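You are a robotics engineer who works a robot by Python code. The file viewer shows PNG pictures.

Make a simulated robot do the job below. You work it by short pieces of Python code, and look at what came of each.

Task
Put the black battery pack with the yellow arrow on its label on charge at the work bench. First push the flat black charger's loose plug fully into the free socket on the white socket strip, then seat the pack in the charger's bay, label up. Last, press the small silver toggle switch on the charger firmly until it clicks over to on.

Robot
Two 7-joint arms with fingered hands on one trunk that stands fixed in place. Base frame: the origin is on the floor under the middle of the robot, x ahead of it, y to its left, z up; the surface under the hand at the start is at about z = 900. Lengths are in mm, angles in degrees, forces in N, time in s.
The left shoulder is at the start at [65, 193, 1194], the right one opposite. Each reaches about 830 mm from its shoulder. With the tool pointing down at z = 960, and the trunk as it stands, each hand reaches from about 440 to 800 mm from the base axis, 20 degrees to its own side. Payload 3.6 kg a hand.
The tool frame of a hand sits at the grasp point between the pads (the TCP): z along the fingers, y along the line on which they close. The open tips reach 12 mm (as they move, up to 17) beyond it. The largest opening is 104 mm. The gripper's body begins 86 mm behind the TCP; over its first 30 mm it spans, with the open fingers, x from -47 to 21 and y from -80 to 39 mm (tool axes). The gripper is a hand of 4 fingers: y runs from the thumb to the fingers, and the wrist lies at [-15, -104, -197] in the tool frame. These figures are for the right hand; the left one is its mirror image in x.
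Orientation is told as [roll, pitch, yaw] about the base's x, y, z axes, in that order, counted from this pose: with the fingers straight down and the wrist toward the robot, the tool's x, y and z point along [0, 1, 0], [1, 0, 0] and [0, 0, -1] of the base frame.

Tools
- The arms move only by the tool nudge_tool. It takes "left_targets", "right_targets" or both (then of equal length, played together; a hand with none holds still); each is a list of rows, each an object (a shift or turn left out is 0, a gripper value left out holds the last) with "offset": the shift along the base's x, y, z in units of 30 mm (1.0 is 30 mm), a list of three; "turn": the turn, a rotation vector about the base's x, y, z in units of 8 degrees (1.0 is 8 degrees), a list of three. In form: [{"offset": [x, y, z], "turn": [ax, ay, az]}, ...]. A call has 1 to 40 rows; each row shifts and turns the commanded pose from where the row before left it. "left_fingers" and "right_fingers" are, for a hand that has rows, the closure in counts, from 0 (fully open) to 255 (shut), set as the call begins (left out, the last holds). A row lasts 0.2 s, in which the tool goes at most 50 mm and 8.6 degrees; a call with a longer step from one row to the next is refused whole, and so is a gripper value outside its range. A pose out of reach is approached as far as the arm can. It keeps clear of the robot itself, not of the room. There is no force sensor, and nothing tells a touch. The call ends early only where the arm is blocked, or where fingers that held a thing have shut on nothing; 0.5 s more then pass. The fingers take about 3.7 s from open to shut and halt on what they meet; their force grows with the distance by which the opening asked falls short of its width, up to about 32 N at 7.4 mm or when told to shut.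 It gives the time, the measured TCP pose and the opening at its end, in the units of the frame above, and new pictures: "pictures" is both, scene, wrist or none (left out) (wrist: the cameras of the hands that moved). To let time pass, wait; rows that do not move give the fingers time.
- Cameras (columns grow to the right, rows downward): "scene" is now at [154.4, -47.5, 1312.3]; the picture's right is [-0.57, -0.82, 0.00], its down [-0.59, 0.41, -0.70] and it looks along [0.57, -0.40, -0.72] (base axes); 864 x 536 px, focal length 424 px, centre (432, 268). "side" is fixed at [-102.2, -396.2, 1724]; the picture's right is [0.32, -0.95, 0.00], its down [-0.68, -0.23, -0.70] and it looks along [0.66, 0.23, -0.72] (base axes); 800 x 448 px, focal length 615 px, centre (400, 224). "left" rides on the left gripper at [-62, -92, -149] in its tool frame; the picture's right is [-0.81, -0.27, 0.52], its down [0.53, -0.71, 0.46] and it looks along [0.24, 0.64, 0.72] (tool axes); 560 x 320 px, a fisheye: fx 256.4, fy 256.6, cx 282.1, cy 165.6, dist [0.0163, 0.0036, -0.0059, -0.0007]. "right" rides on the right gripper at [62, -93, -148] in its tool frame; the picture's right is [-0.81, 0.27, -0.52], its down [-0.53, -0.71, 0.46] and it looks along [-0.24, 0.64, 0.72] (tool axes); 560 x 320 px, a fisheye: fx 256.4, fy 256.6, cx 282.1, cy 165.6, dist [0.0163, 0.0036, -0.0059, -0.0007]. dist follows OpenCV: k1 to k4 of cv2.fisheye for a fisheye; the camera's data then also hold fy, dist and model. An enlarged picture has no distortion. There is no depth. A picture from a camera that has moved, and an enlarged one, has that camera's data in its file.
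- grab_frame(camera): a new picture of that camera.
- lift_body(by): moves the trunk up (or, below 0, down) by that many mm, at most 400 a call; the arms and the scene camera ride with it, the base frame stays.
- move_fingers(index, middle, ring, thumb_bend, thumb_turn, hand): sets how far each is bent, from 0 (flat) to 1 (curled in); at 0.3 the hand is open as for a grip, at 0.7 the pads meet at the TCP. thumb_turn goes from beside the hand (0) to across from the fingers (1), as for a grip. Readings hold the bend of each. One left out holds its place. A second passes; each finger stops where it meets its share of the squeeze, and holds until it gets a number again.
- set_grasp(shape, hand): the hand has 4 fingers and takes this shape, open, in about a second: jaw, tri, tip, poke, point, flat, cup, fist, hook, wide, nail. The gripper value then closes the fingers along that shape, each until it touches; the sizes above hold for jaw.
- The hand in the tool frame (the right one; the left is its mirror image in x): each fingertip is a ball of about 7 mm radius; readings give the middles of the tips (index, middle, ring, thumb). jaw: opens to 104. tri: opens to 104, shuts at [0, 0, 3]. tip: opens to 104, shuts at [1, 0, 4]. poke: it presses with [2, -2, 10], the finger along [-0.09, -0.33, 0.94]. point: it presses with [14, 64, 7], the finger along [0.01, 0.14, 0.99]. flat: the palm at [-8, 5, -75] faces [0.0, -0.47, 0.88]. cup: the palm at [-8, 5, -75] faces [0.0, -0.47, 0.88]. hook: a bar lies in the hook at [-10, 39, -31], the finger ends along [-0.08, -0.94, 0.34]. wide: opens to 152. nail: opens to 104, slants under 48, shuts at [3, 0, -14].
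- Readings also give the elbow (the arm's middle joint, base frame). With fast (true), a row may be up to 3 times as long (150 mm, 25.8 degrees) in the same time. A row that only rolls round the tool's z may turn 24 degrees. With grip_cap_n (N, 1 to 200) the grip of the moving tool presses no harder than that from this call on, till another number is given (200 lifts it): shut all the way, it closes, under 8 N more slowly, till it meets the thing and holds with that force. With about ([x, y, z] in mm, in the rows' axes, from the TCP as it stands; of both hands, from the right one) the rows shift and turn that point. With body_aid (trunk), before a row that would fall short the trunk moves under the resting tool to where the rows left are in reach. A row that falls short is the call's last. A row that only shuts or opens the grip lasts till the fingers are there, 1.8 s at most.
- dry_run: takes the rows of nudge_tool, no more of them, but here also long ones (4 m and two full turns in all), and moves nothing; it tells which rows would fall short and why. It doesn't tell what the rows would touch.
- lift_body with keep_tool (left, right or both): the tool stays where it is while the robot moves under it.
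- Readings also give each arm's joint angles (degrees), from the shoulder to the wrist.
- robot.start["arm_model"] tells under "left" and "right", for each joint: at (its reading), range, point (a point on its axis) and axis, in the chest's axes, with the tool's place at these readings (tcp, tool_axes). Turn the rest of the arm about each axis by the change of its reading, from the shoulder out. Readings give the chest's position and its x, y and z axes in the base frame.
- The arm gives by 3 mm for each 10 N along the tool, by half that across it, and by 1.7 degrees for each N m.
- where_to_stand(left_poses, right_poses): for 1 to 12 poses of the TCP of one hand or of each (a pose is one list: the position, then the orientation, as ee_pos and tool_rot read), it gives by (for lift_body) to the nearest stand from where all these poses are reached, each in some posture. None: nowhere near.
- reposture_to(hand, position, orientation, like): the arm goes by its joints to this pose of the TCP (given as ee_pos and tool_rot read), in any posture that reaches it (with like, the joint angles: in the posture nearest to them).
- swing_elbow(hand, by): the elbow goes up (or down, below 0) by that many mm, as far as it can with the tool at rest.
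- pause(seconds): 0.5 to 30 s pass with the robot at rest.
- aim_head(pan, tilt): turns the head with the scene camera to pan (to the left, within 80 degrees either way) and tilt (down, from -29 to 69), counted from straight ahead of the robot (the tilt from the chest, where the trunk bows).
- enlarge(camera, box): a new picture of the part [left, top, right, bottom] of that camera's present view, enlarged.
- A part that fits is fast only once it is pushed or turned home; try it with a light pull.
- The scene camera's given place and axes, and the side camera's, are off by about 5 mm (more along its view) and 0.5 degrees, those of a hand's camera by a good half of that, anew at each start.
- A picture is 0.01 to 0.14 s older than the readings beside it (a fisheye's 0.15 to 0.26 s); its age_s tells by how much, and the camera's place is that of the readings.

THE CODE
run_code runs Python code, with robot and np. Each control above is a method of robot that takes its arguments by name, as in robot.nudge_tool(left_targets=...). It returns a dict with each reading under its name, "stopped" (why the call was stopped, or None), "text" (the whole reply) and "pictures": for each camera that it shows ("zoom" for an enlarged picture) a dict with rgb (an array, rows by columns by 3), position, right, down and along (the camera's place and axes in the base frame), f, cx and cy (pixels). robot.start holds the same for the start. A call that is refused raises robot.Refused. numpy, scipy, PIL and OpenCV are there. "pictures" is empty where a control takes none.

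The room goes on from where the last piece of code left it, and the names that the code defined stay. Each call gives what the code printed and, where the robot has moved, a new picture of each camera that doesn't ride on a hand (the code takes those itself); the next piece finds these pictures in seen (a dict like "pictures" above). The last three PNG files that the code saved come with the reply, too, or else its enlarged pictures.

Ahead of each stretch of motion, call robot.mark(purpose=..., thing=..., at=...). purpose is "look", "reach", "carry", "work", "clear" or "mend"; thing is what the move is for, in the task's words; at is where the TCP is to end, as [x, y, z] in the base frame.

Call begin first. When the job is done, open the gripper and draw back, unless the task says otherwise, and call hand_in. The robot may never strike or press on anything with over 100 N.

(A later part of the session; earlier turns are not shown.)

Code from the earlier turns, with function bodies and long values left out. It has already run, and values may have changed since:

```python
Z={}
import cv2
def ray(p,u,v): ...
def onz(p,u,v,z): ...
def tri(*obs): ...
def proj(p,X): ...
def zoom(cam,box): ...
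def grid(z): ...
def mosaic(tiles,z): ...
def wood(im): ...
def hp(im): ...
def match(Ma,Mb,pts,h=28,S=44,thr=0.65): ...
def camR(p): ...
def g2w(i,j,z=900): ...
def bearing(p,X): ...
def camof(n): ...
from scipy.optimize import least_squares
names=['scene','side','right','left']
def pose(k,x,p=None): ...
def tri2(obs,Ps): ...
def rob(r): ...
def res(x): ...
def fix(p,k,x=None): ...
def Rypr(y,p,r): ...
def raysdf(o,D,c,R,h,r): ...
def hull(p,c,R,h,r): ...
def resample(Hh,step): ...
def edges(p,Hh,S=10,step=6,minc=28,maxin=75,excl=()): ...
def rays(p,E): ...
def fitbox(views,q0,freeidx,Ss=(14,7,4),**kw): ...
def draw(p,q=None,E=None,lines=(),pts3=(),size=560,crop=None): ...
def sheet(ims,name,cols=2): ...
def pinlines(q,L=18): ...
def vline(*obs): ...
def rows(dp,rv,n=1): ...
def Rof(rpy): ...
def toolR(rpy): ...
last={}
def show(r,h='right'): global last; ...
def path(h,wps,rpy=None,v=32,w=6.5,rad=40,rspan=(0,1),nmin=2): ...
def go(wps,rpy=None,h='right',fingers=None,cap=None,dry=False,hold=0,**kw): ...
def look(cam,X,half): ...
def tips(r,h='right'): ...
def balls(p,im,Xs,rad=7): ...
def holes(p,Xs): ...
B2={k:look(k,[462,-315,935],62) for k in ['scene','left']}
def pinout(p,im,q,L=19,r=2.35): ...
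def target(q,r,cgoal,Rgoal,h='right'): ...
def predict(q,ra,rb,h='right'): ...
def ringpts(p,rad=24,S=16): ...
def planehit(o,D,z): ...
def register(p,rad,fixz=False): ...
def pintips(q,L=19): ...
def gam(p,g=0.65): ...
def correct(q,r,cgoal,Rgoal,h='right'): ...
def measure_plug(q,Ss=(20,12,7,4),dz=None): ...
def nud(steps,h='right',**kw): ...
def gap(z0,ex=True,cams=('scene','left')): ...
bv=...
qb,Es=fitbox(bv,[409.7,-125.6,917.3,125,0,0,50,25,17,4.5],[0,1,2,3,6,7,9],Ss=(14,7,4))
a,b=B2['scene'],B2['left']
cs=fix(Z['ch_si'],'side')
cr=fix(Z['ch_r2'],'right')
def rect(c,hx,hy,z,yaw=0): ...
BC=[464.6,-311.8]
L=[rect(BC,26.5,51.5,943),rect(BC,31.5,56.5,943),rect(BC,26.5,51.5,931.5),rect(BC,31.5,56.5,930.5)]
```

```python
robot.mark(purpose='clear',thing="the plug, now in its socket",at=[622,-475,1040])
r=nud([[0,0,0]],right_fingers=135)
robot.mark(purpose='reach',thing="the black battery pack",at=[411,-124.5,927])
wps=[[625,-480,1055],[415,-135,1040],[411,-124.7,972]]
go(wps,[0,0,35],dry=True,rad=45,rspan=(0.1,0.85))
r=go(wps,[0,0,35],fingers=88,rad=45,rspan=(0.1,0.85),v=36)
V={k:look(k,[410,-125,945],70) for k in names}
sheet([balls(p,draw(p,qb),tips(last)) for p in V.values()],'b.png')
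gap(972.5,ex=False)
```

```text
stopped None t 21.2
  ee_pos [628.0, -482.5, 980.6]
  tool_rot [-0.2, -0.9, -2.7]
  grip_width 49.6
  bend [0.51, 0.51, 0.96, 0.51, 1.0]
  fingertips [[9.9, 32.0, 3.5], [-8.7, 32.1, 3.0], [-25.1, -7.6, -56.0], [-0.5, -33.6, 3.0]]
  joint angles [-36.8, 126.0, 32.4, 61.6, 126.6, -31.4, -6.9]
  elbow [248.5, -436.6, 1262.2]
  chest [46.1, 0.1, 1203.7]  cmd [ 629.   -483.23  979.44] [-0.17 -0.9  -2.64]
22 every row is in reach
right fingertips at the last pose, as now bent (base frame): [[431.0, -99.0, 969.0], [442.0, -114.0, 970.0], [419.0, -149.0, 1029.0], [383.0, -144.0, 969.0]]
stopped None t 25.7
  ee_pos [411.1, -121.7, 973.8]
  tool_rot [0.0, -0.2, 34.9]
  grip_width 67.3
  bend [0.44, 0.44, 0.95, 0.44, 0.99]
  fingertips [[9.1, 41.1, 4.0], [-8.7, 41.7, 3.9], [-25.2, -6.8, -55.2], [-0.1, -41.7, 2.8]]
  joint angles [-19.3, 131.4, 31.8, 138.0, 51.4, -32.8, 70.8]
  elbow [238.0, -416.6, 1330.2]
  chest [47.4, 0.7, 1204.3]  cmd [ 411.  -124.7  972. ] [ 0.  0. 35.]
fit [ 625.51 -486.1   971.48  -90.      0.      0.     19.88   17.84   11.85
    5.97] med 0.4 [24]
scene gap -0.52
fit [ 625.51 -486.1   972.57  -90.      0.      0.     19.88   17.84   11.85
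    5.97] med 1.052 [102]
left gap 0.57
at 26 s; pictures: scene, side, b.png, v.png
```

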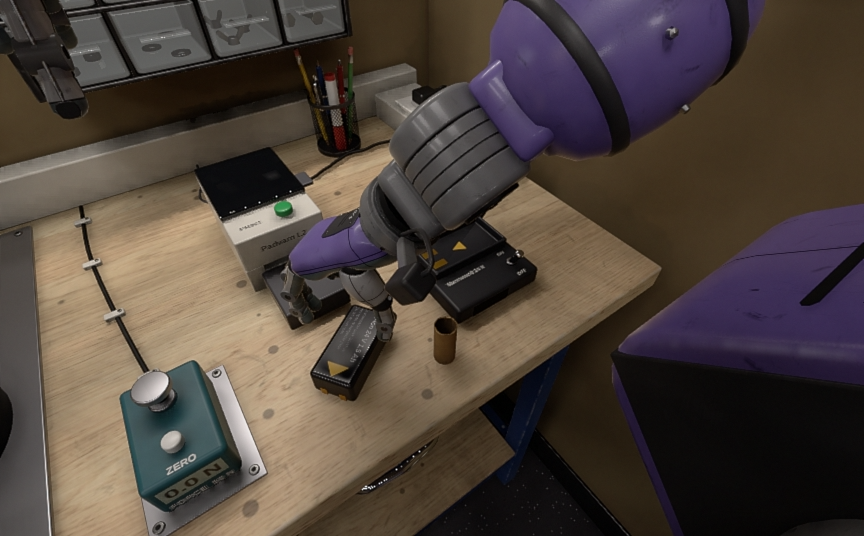

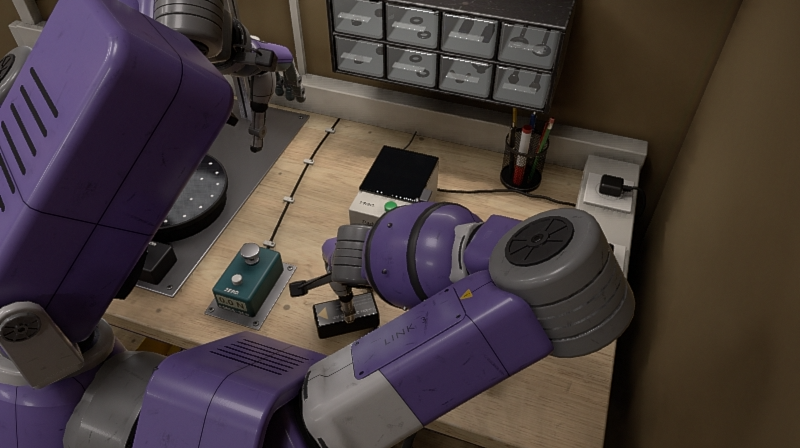

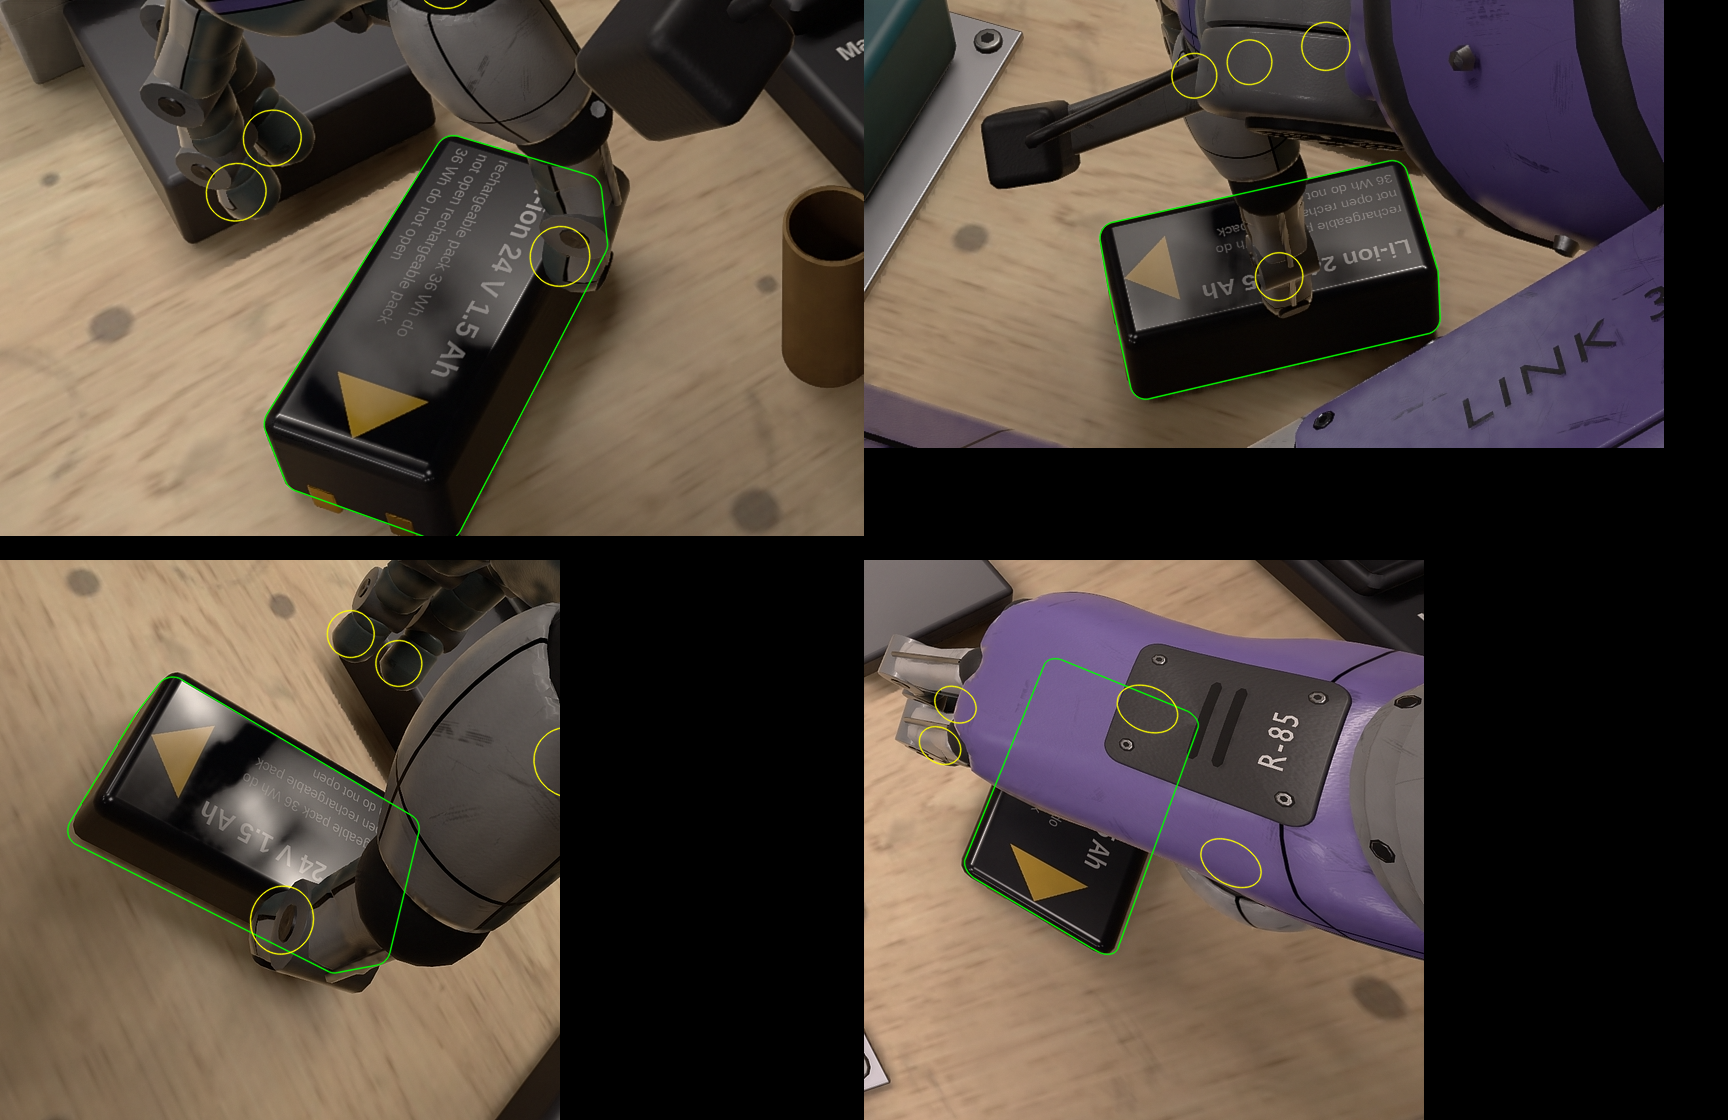

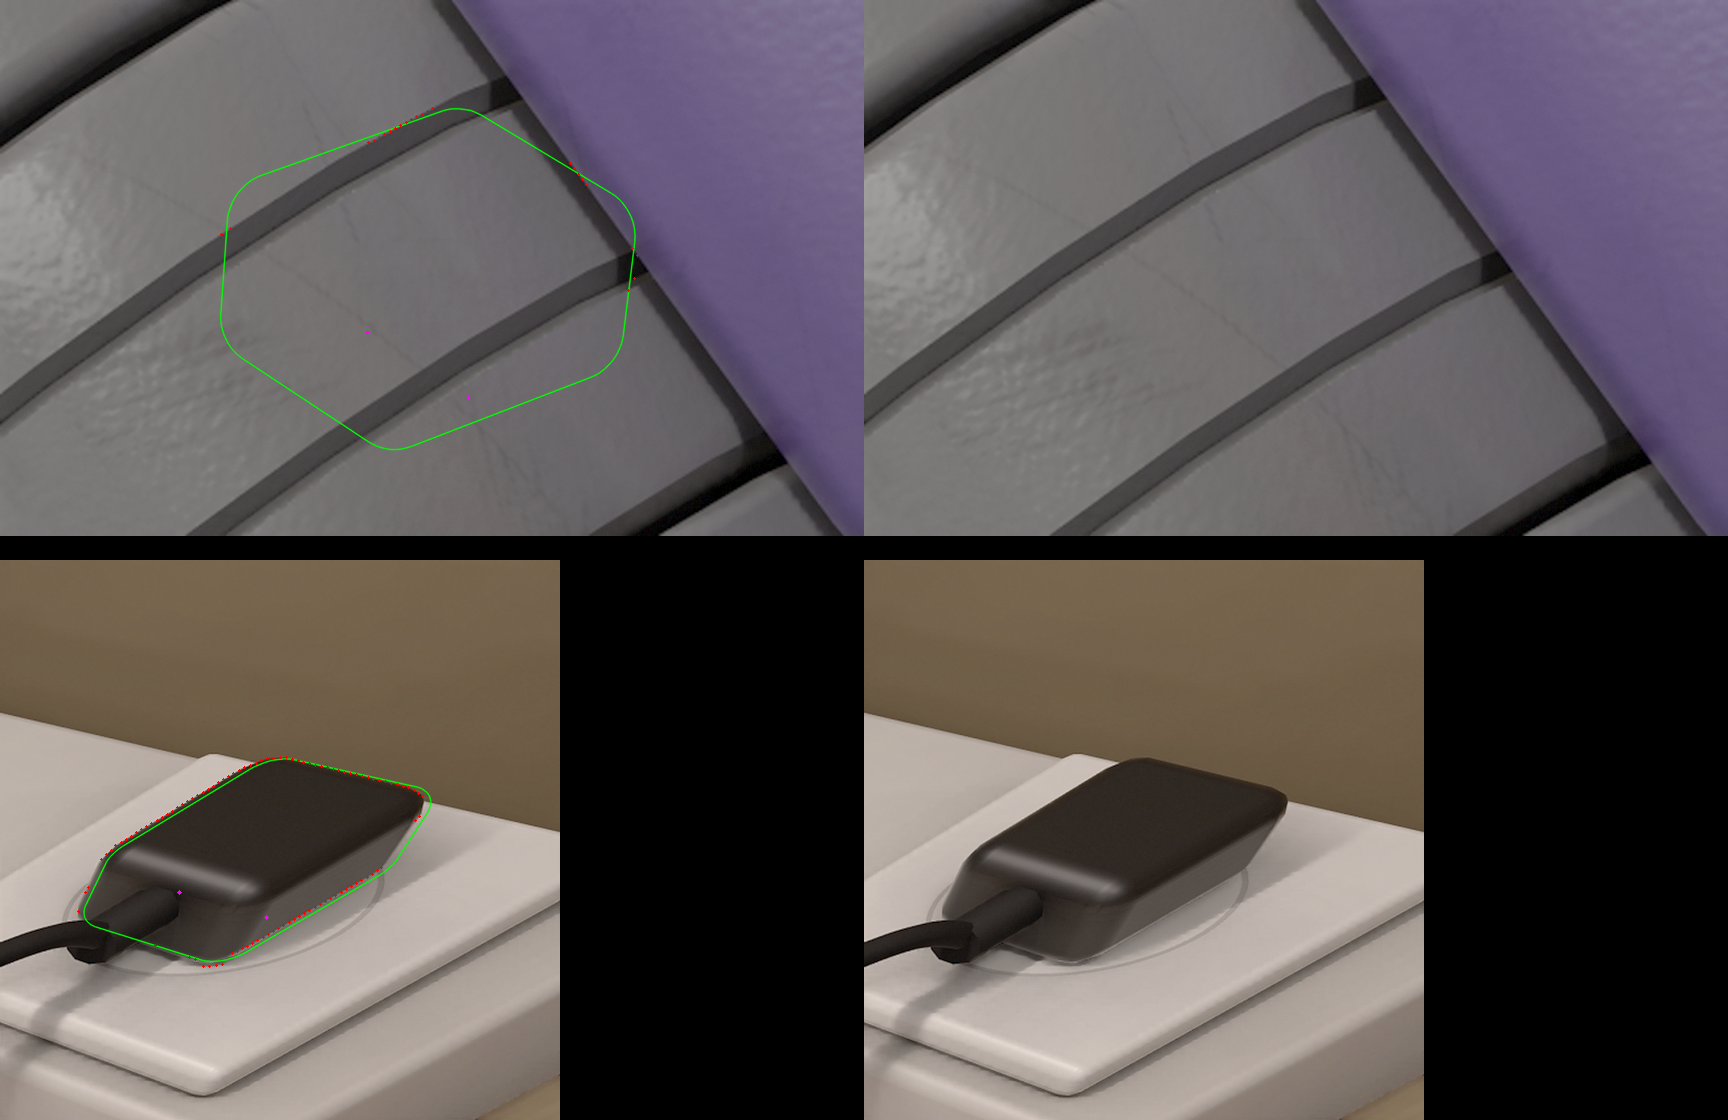

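```python
r=go([[412,-125.2,925.3]],[0,0,35],v=15)
rb1=nud([[0,0,0]],right_fingers=255)
V={k:look(k,[410,-125,925],62) for k in ['scene','side','right']}
sheet([balls(p,draw(p,qb),tips(last)) for p in V.values()],'b.png')
```

```text
stopped None t 27.1
  ee_pos [411.5, -125.3, 924.6]
  tool_rot [0.0, -0.2, 34.9]
  grip_width 67.3
  bend [0.44, 0.44, 0.95, 0.44, 0.99]
  fingertips [[9.1, 41.1, 4.0], [-8.7, 41.7, 3.9], [-25.2, -6.8, -55.2], [-0.1, -41.7, 2.8]]
  joint angles [-31.8, 129.6, 34.8, 136.2, 38.2, -35.5, 76.0]
  elbow [255.7, -425.3, 1288.4]
  chest [47.4, 0.7, 1204.3]  cmd [ 412.  -125.2  925.3] [ 0.  0. 35.]
stopped None t 28.8
  ee_pos [411.6, -125.3, 924.5]
  tool_rot [0.0, -0.2, 34.9]
  grip_width 38.8
  bend [0.54, 0.54, 0.98, 0.55, 1.0]
  fingertips [[9.7, 29.0, 4.1], [-8.6, 29.8, 3.9], [-24.6, -6.8, -60.1], [-0.7, -29.7, 2.9]]
  joint angles [-31.8, 129.6, 34.8, 136.2, 38.2, -35.5, 76.0]
  elbow [256.6, -423.2, 1284.8]
  chest [47.5, 0.6, 1204.3]  cmd [ 412.  -125.2  925.3] [ 0.  0. 35.]
at 29 s; pictures: scene, side, b.png
```

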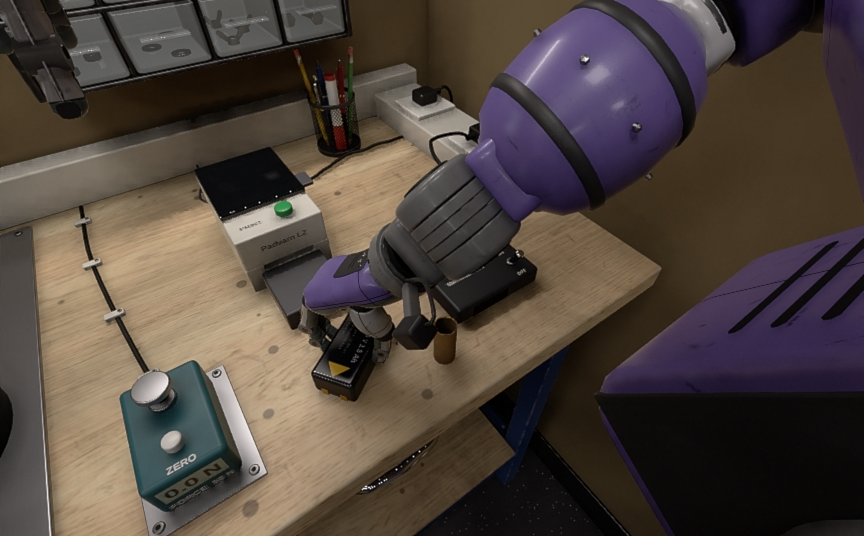

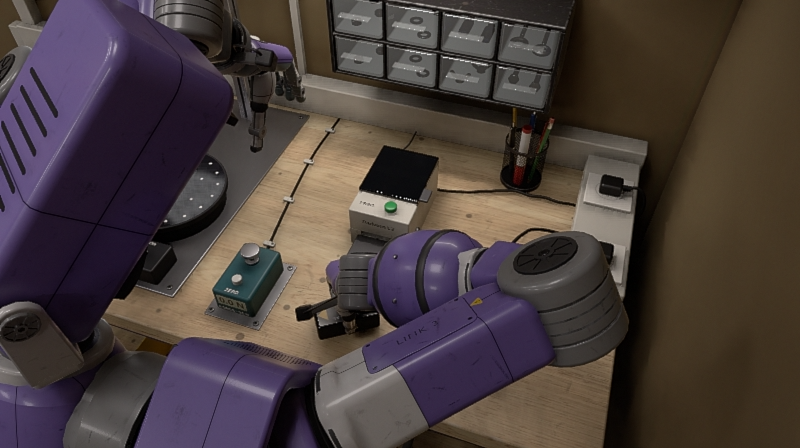

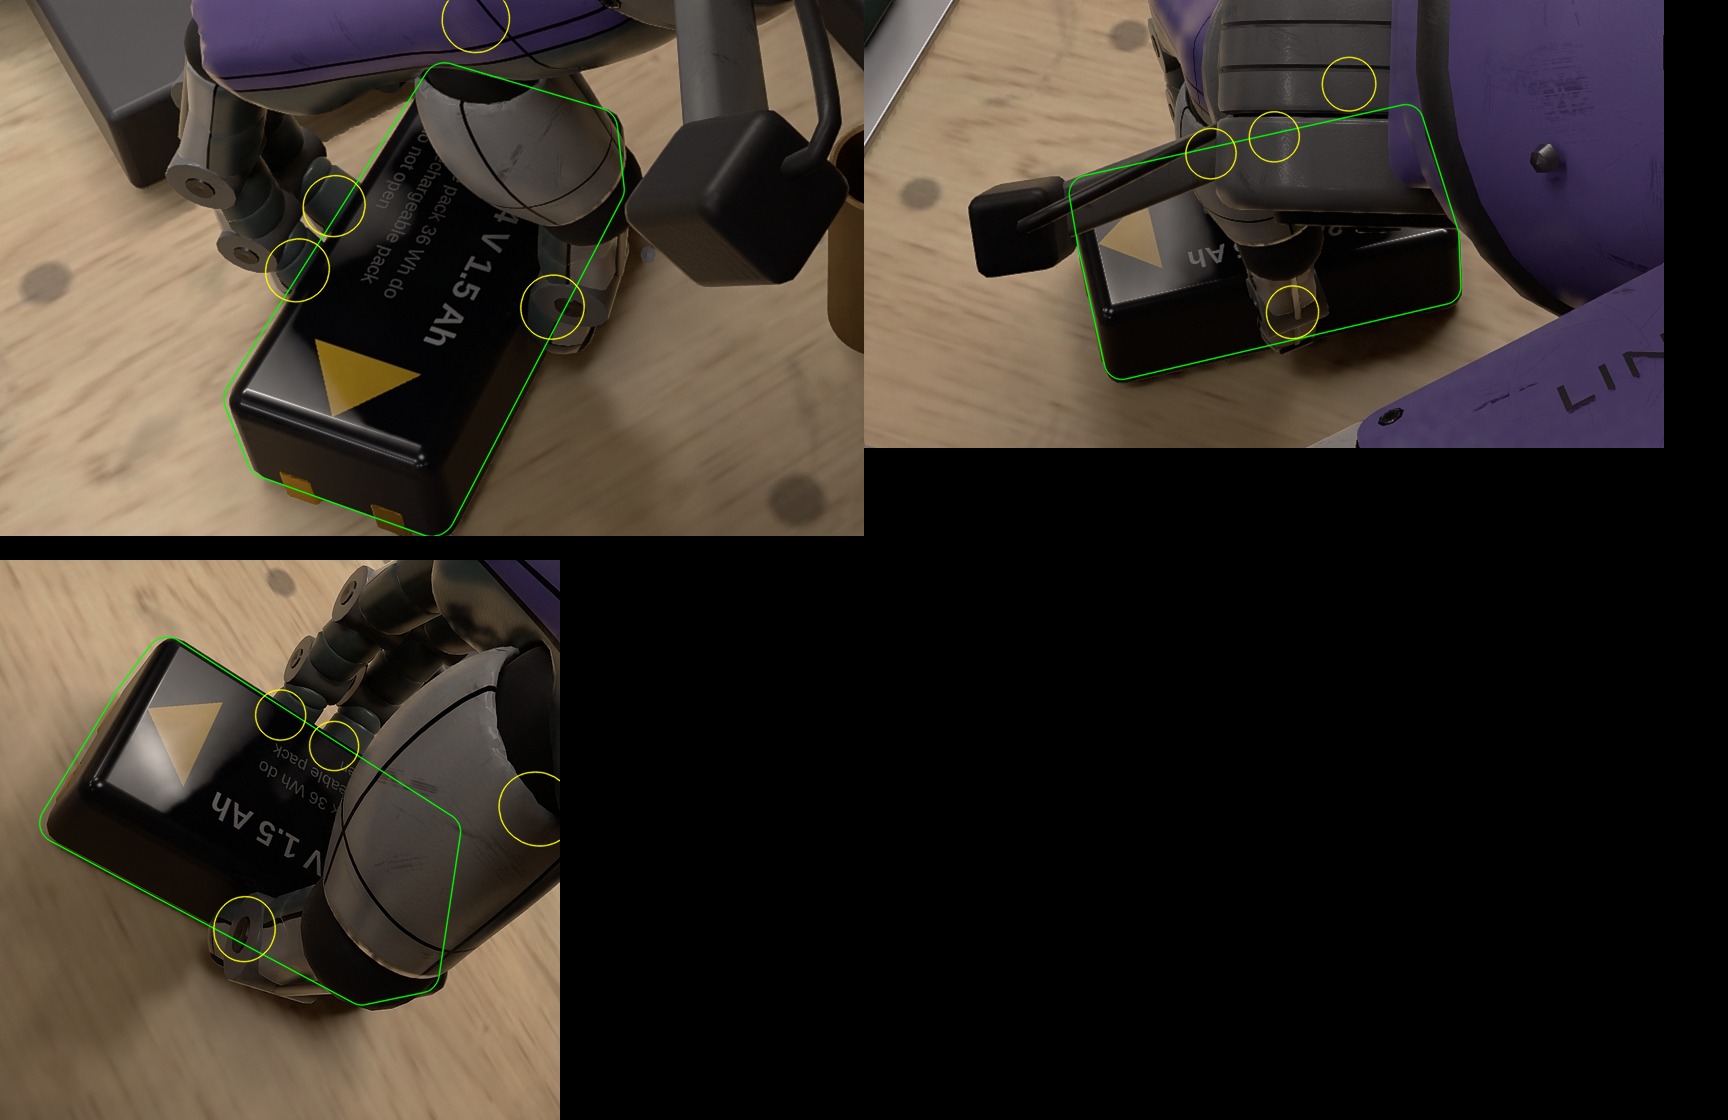

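```python
BC=np.array([463.9,-311.4])
qb1=qb.copy();qb1[:2]+=[-0.6,-0.6]
pt,Rt=target(qb1,rb1,np.r_[BC,951+17],Rypr(90,0,0));print(pt,Rt.as_euler('xyz',degrees=True))
robot.mark(purpose='carry',thing="the battery pack into the charger's bay",at=(pt-[0,0,20]).tolist())
rb2=go([[418,-128,1015],[pt[0],pt[1]+4,1018],pt],Rt,v=26,rad=42,rspan=(0.2,0.8))
q=predict(qb1,rb1,rb2);print(q)
Vb={k:look(k,np.r_[BC,955]+[-5,5,0],72) for k in names}
L=[rect(BC,26.5,51.5,942.5)]
sheet([draw(gam(p),q,lines=L) for p in Vb.values()],'b.png')
```

```text
[ 466.33 -312.06  975.28] [ 0.   -0.2  -0.04]
stopped None t 32.3
  ee_pos [467.3, -312.7, 974.6]
  tool_rot [0.1, -0.3, 0.1]
  grip_width 37.7
  bend [0.54, 0.53, 1.0, 0.55, 1.0]
  fingertips [[9.0, 27.5, 4.1], [-8.4, 28.4, 4.0], [-24.9, -5.2, -65.0], [-0.7, -29.7, 2.9]]
  joint angles [0.0, 113.3, 9.6, 125.5, 59.9, -40.1, 65.2]
  elbow [145.0, -477.0, 1296.0]
  chest [47.6, 0.5, 1204.2]  cmd [ 466.33 -312.06  975.28] [ 0.   -0.2  -0.04]
[ 464.88 -312.03  967.32   90.14   -0.1    -0.1    49.87   24.85   17.
    4.99]
at 32 s; pictures: scene, side, b.png
```

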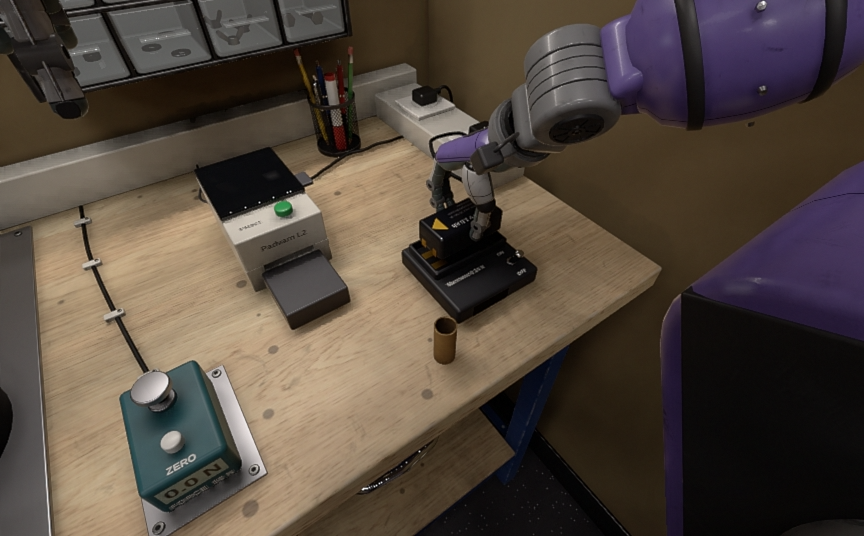

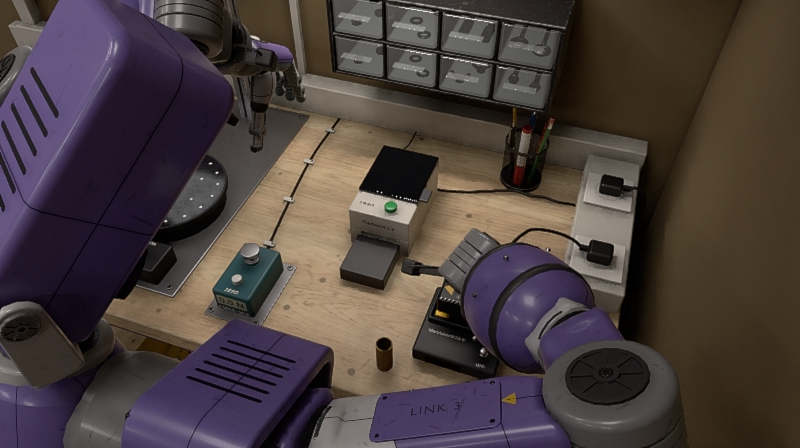

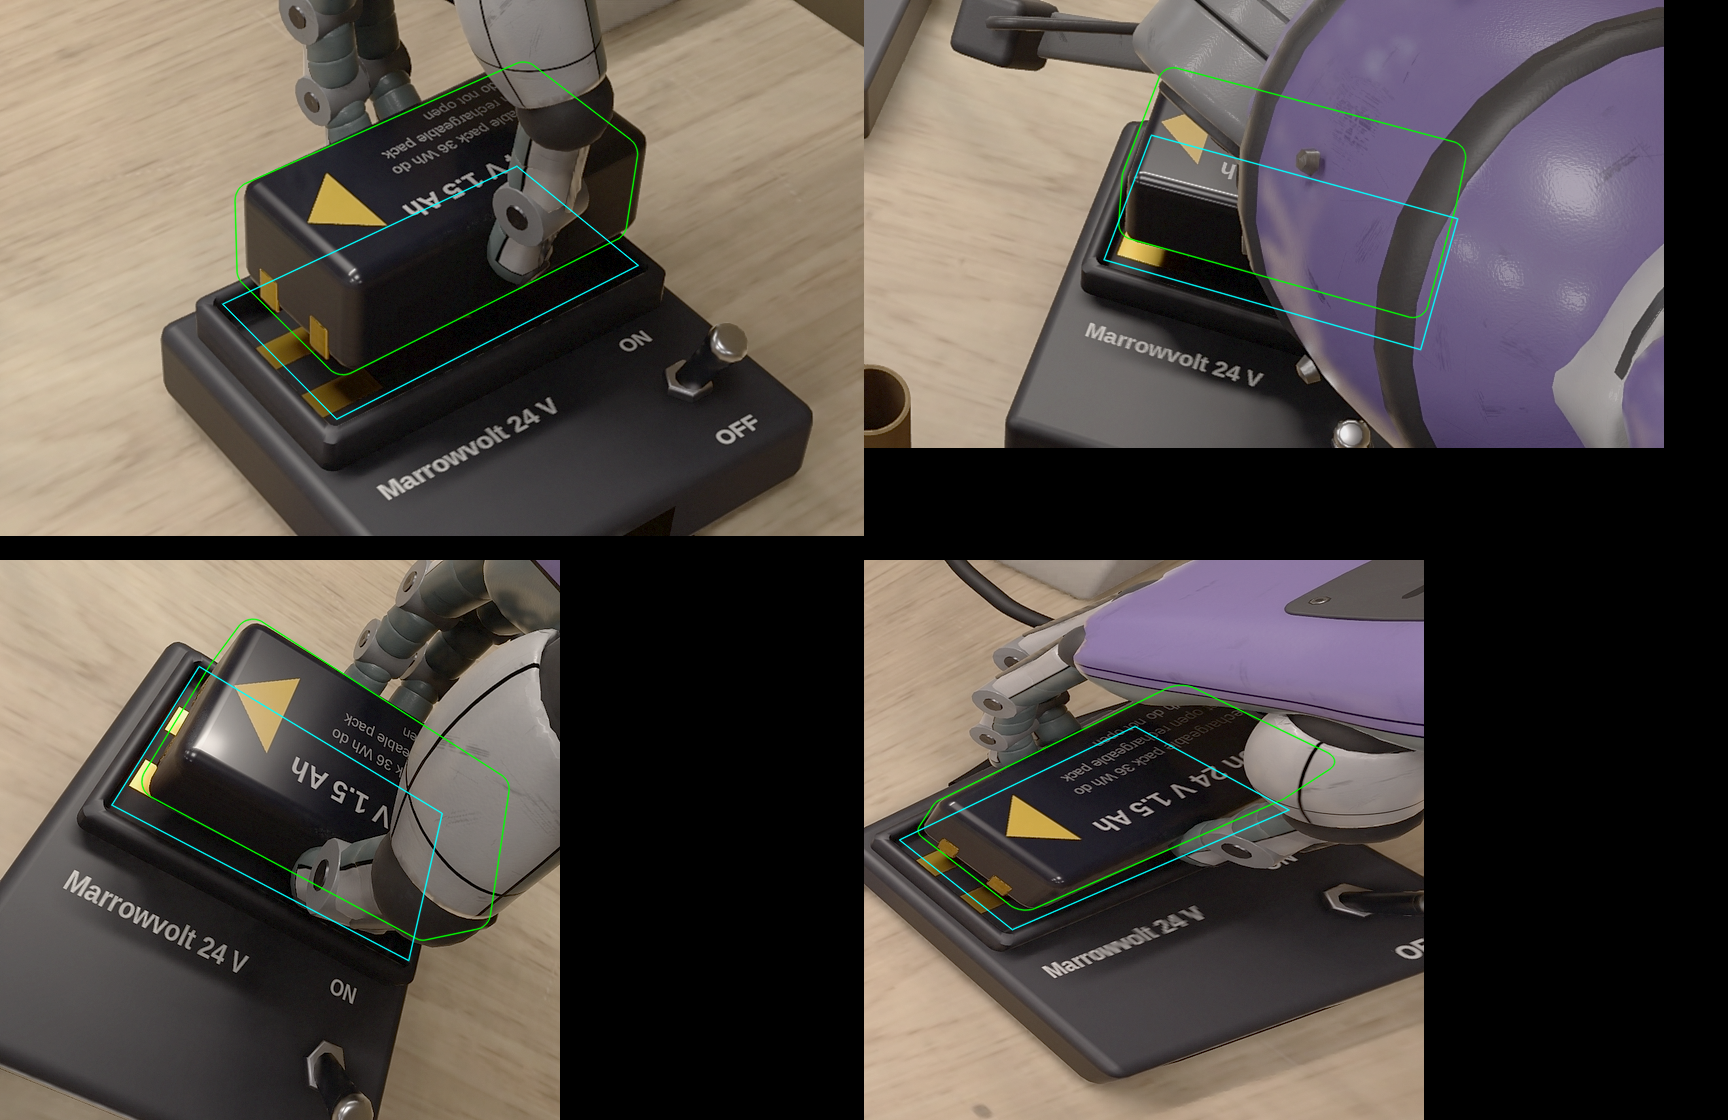

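```python
def patch(p,c,R,hx,hy,res=0.2):
    xs=np.arange(-hx,hx+1e-6,res);ys=np.arange(-hy,hy+1e-6,res);XX,YY=np.meshgrid(xs,ys,indexing='ij')
    G=np.stack([XX,YY,0*XX],-1)@R.T+c;uv=proj(p,G.reshape(-1,3)).reshape(*XX.shape,2).astype(np.float32)
    g=cv2.remap(p['rgb'][...,0].astype(np.float32),uv[...,0]-.5,uv[...,1]-.5,cv2.INTER_LINEAR)
    return cv2.GaussianBlur(g,(0,0),1.5)-cv2.GaussianBlur(g,(0,0),12)
def pmatch(pa,ca,Ra,pb,cb,Rb,hx,hy,S=6,res=0.2):
    A=patch(pa,ca,Ra,hx,hy);B=patch(pb,cb,Rb,hx+S,hy+S);r=cv2.matchTemplate(B,A,cv2.TM_CCOEFF_NORMED)
    a,b=np.unravel_index(r.argmax(),r.shape);return Rb@[a*res-S,b*res-S,0],r.max()
refc=fix(Z['ch_sc'],'scene');refb=fix(Z['bat_sc'],'scene');I3=np.eye(3)
TXT=onz(refc,400,333,930.6)
def regc(p):
    d,s=pmatch(refc,TXT,I3,p,TXT,I3,6,24);print('  reg',d,round(float(s),2));q=dict(p);q['position']=p['position']-d;return q
def fitbat(G,q):
    Rb0=Rypr(*qb[3:6]);q=q.copy()
    loc=[np.array([x,y,17.1]) for x,y in[(37,0),(14,14),(0,14),(5,-5),(-10,-8),(-22,-12)]]
    for it in range(2):
        obs=[];R=Rypr(*q[3:6])
        for k,p in G.items():
            for l in loc:
                hx,hy=(9,14) if l[0]>30 else (8,5.5)
                d,s=pmatch(refb,qb[:3]+Rb0@l,Rb0,p,q[:3]+R@l,R,hx,hy)
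                if s>0.8: obs.append((k,l,proj(p,q[:3]+R@l+d)[0]))
        Es={k:edges(G[k],hull(G[k],q[:3],R,q[6:9],q[9]),S=4,minc=50,maxin=50) for k in ['scene'] if it}
        def f(y):
            R=Rypr(*y[3:6]);out=[]
            for k,l,u in obs:
                o,d=ray(G[k],*u);out.append(np.cross(y[:3]+R@l-o,d))
            for k,E in Es.items(): out.append(0.5*raysdf(G[k]['position'],rays(G[k],E),y[:3],R,q[6:9],q[9]))
            return np.concatenate(out)
        s=least_squares(f,q[:6],loss='soft_l1',f_scale=.2,jac=lambda y:np.stack([(f(y+1e-3*e)-f(y-1e-3*e))/2e-3 for e in np.eye(6)],1));q[:6]=s.x
        print(q[:6],[o[0] for o in obs],np.abs(s.fun).mean().round(3))
    return q
Gb={k:regc(p) for k,p in Vb.items()}
qb2=fitbat(Gb,q)
sheet([draw(gam(p),qb2,lines=L) for p in Gb.values()],'b.png')
# top view of the empty bay at rim height, from three cameras
ims=[]
for p in (regc(B2['scene']),cs,cr):
    xs=np.arange(42,-42,-.15);ys=np.arange(66,-66,-.15);XX,YY=np.meshgrid(xs,ys,indexing='ij')
    uv=proj(p,np.stack([XX+BC[0],YY+BC[1],0*XX+941.5],-1).reshape(-1,3)).reshape(*XX.shape,2).astype(np.float32)
    im=cv2.remap(gam(p,.5)['rgb'],uv[...,0]-.5,uv[...,1]-.5,cv2.INTER_LINEAR)
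    cv2.rectangle(im,(int(16/.15),int(17/.15)),(int(116/.15),int(67/.15)),(0,255,0),1);ims.append(im)
sheet(ims,'t.png')
```

```text
reg [0. 0. 0.] 0.98
  reg [0. 0. 0.] 0.97
  reg [0.6 0.2 0. ] 0.89
  reg [0.4 0.6 0. ] 0.95
[ 464.79 -314.85  969.13   90.77    0.66   -1.31] ['scene', 'scene', 'scene', 'scene', 'right', 'right', 'right', 'left', 'left', 'left', 'left', 'left', 'left'] 0.257
[ 464.48 -314.8   968.89   90.84    0.57   -0.35] ['scene', 'scene', 'scene', 'scene', 'scene', 'right', 'right', 'right', 'left', 'left', 'left', 'left', 'left', 'left'] 0.129
  reg [0.  0.2 0. ] 0.98
at 32 s; pictures: b.png, t.png
```

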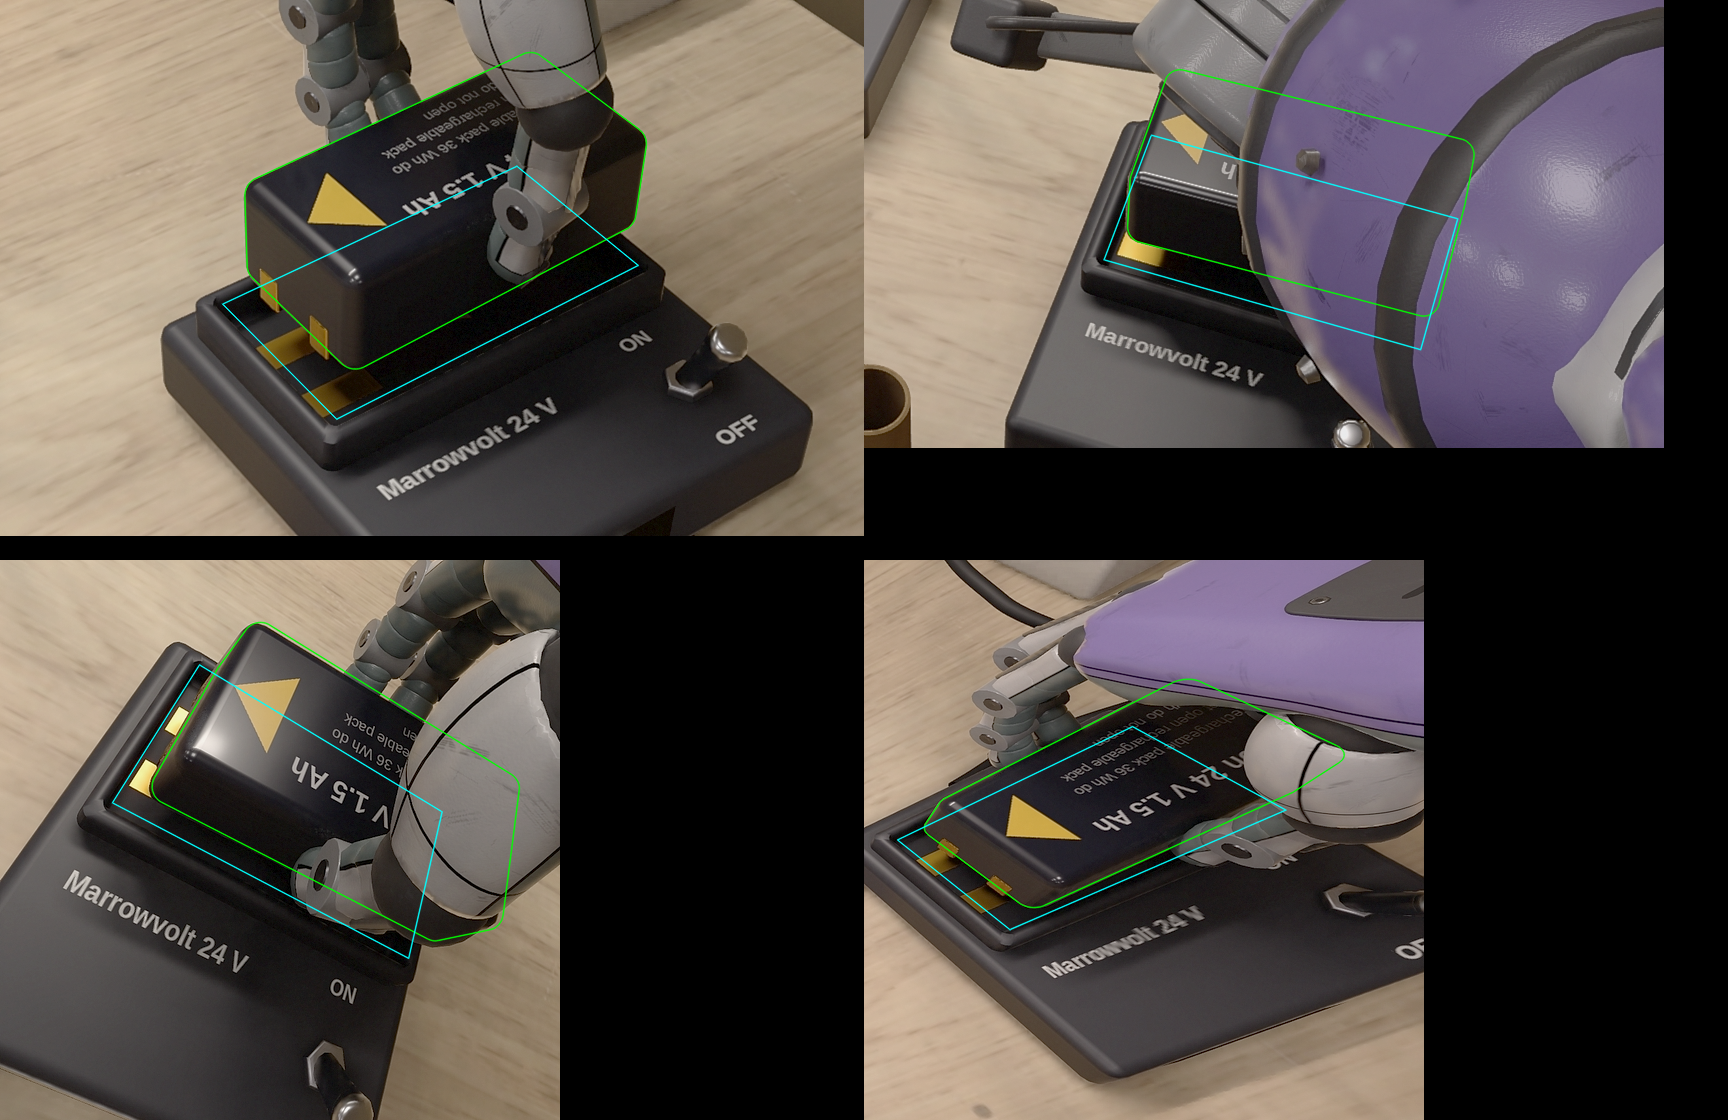

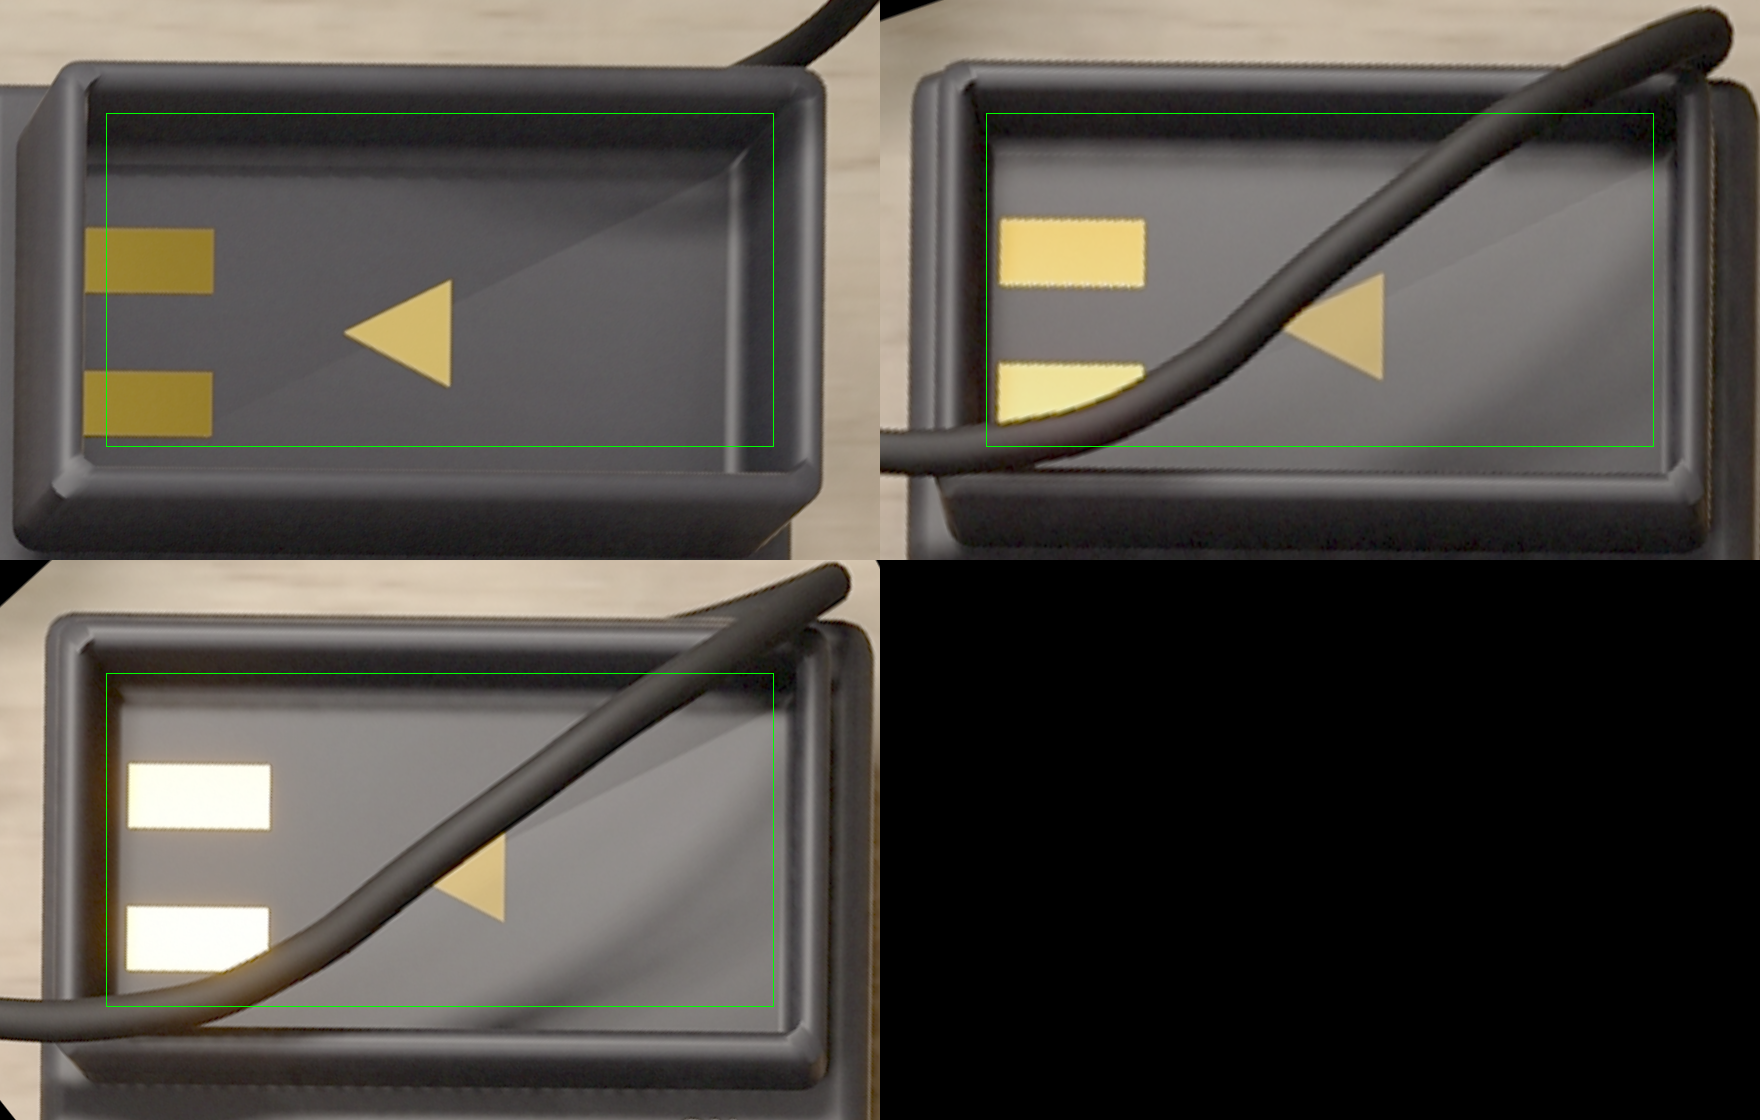

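```python
BC=np.array([463.9,-311.5])
pt,Rt=correct(qb2,rb2,np.r_[BC,948],Rypr(89.5,0,0));pt[:2]+=[0.4,-0.4];print(pt)
rb3=go([pt+[0,0,16],pt],Rt,v=4,rad=3,rspan=(0,0.3))
q=predict(qb2,rb2,rb3)
Vb={k:look(k,np.r_[BC,945]+[-5,5,0],68) for k in names}
Gb={k:regc(p) for k,p in Vb.items()}
qb3=fitbat(Gb,q)
sheet([draw(gam(p),qb3) for p in Gb.values()],'b.png')
```

```text
[ 466.23 -309.29  954.38]
stopped None t 34.0
  ee_pos [465.9, -308.8, 956.0]
  tool_rot [0.5, -0.1, -1.4]
  grip_width 37.3
  bend [0.54, 0.54, 1.0, 0.55, 1.0]
  fingertips [[9.0, 27.5, 4.1], [-8.5, 27.6, 3.6], [-24.9, -5.2, -65.0], [1.4, -29.8, 3.3]]
  joint angles [-6.1, 113.1, 12.6, 125.7, 54.3, -40.7, 71.4]
  elbow [158.7, -479.0, 1288.1]
  chest [47.4, 0.7, 1204.3]  cmd [ 466.23 -309.29  954.38] [ 0.56  0.16 -1.38]
  reg [0. 0. 0.] 0.99
  reg [0. 0. 0.] 0.97
  reg [0.8 0.8 0. ] 0.96
  reg [0.6 0.6 0. ] 0.97
[ 463.1  -310.27  948.24   88.09    0.21    0.08] ['scene', 'scene', 'scene', 'scene', 'scene', 'right', 'right', 'right', 'left', 'left', 'left', 'left', 'left', 'left'] 0.052
[ 463.   -310.02  948.27   88.09   -0.01    0.28] ['scene', 'scene', 'scene', 'scene', 'scene', 'right', 'right', 'right', 'left', 'left', 'left', 'left', 'left', 'left'] 0.052
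at 34 s; pictures: scene, side, b.png
```

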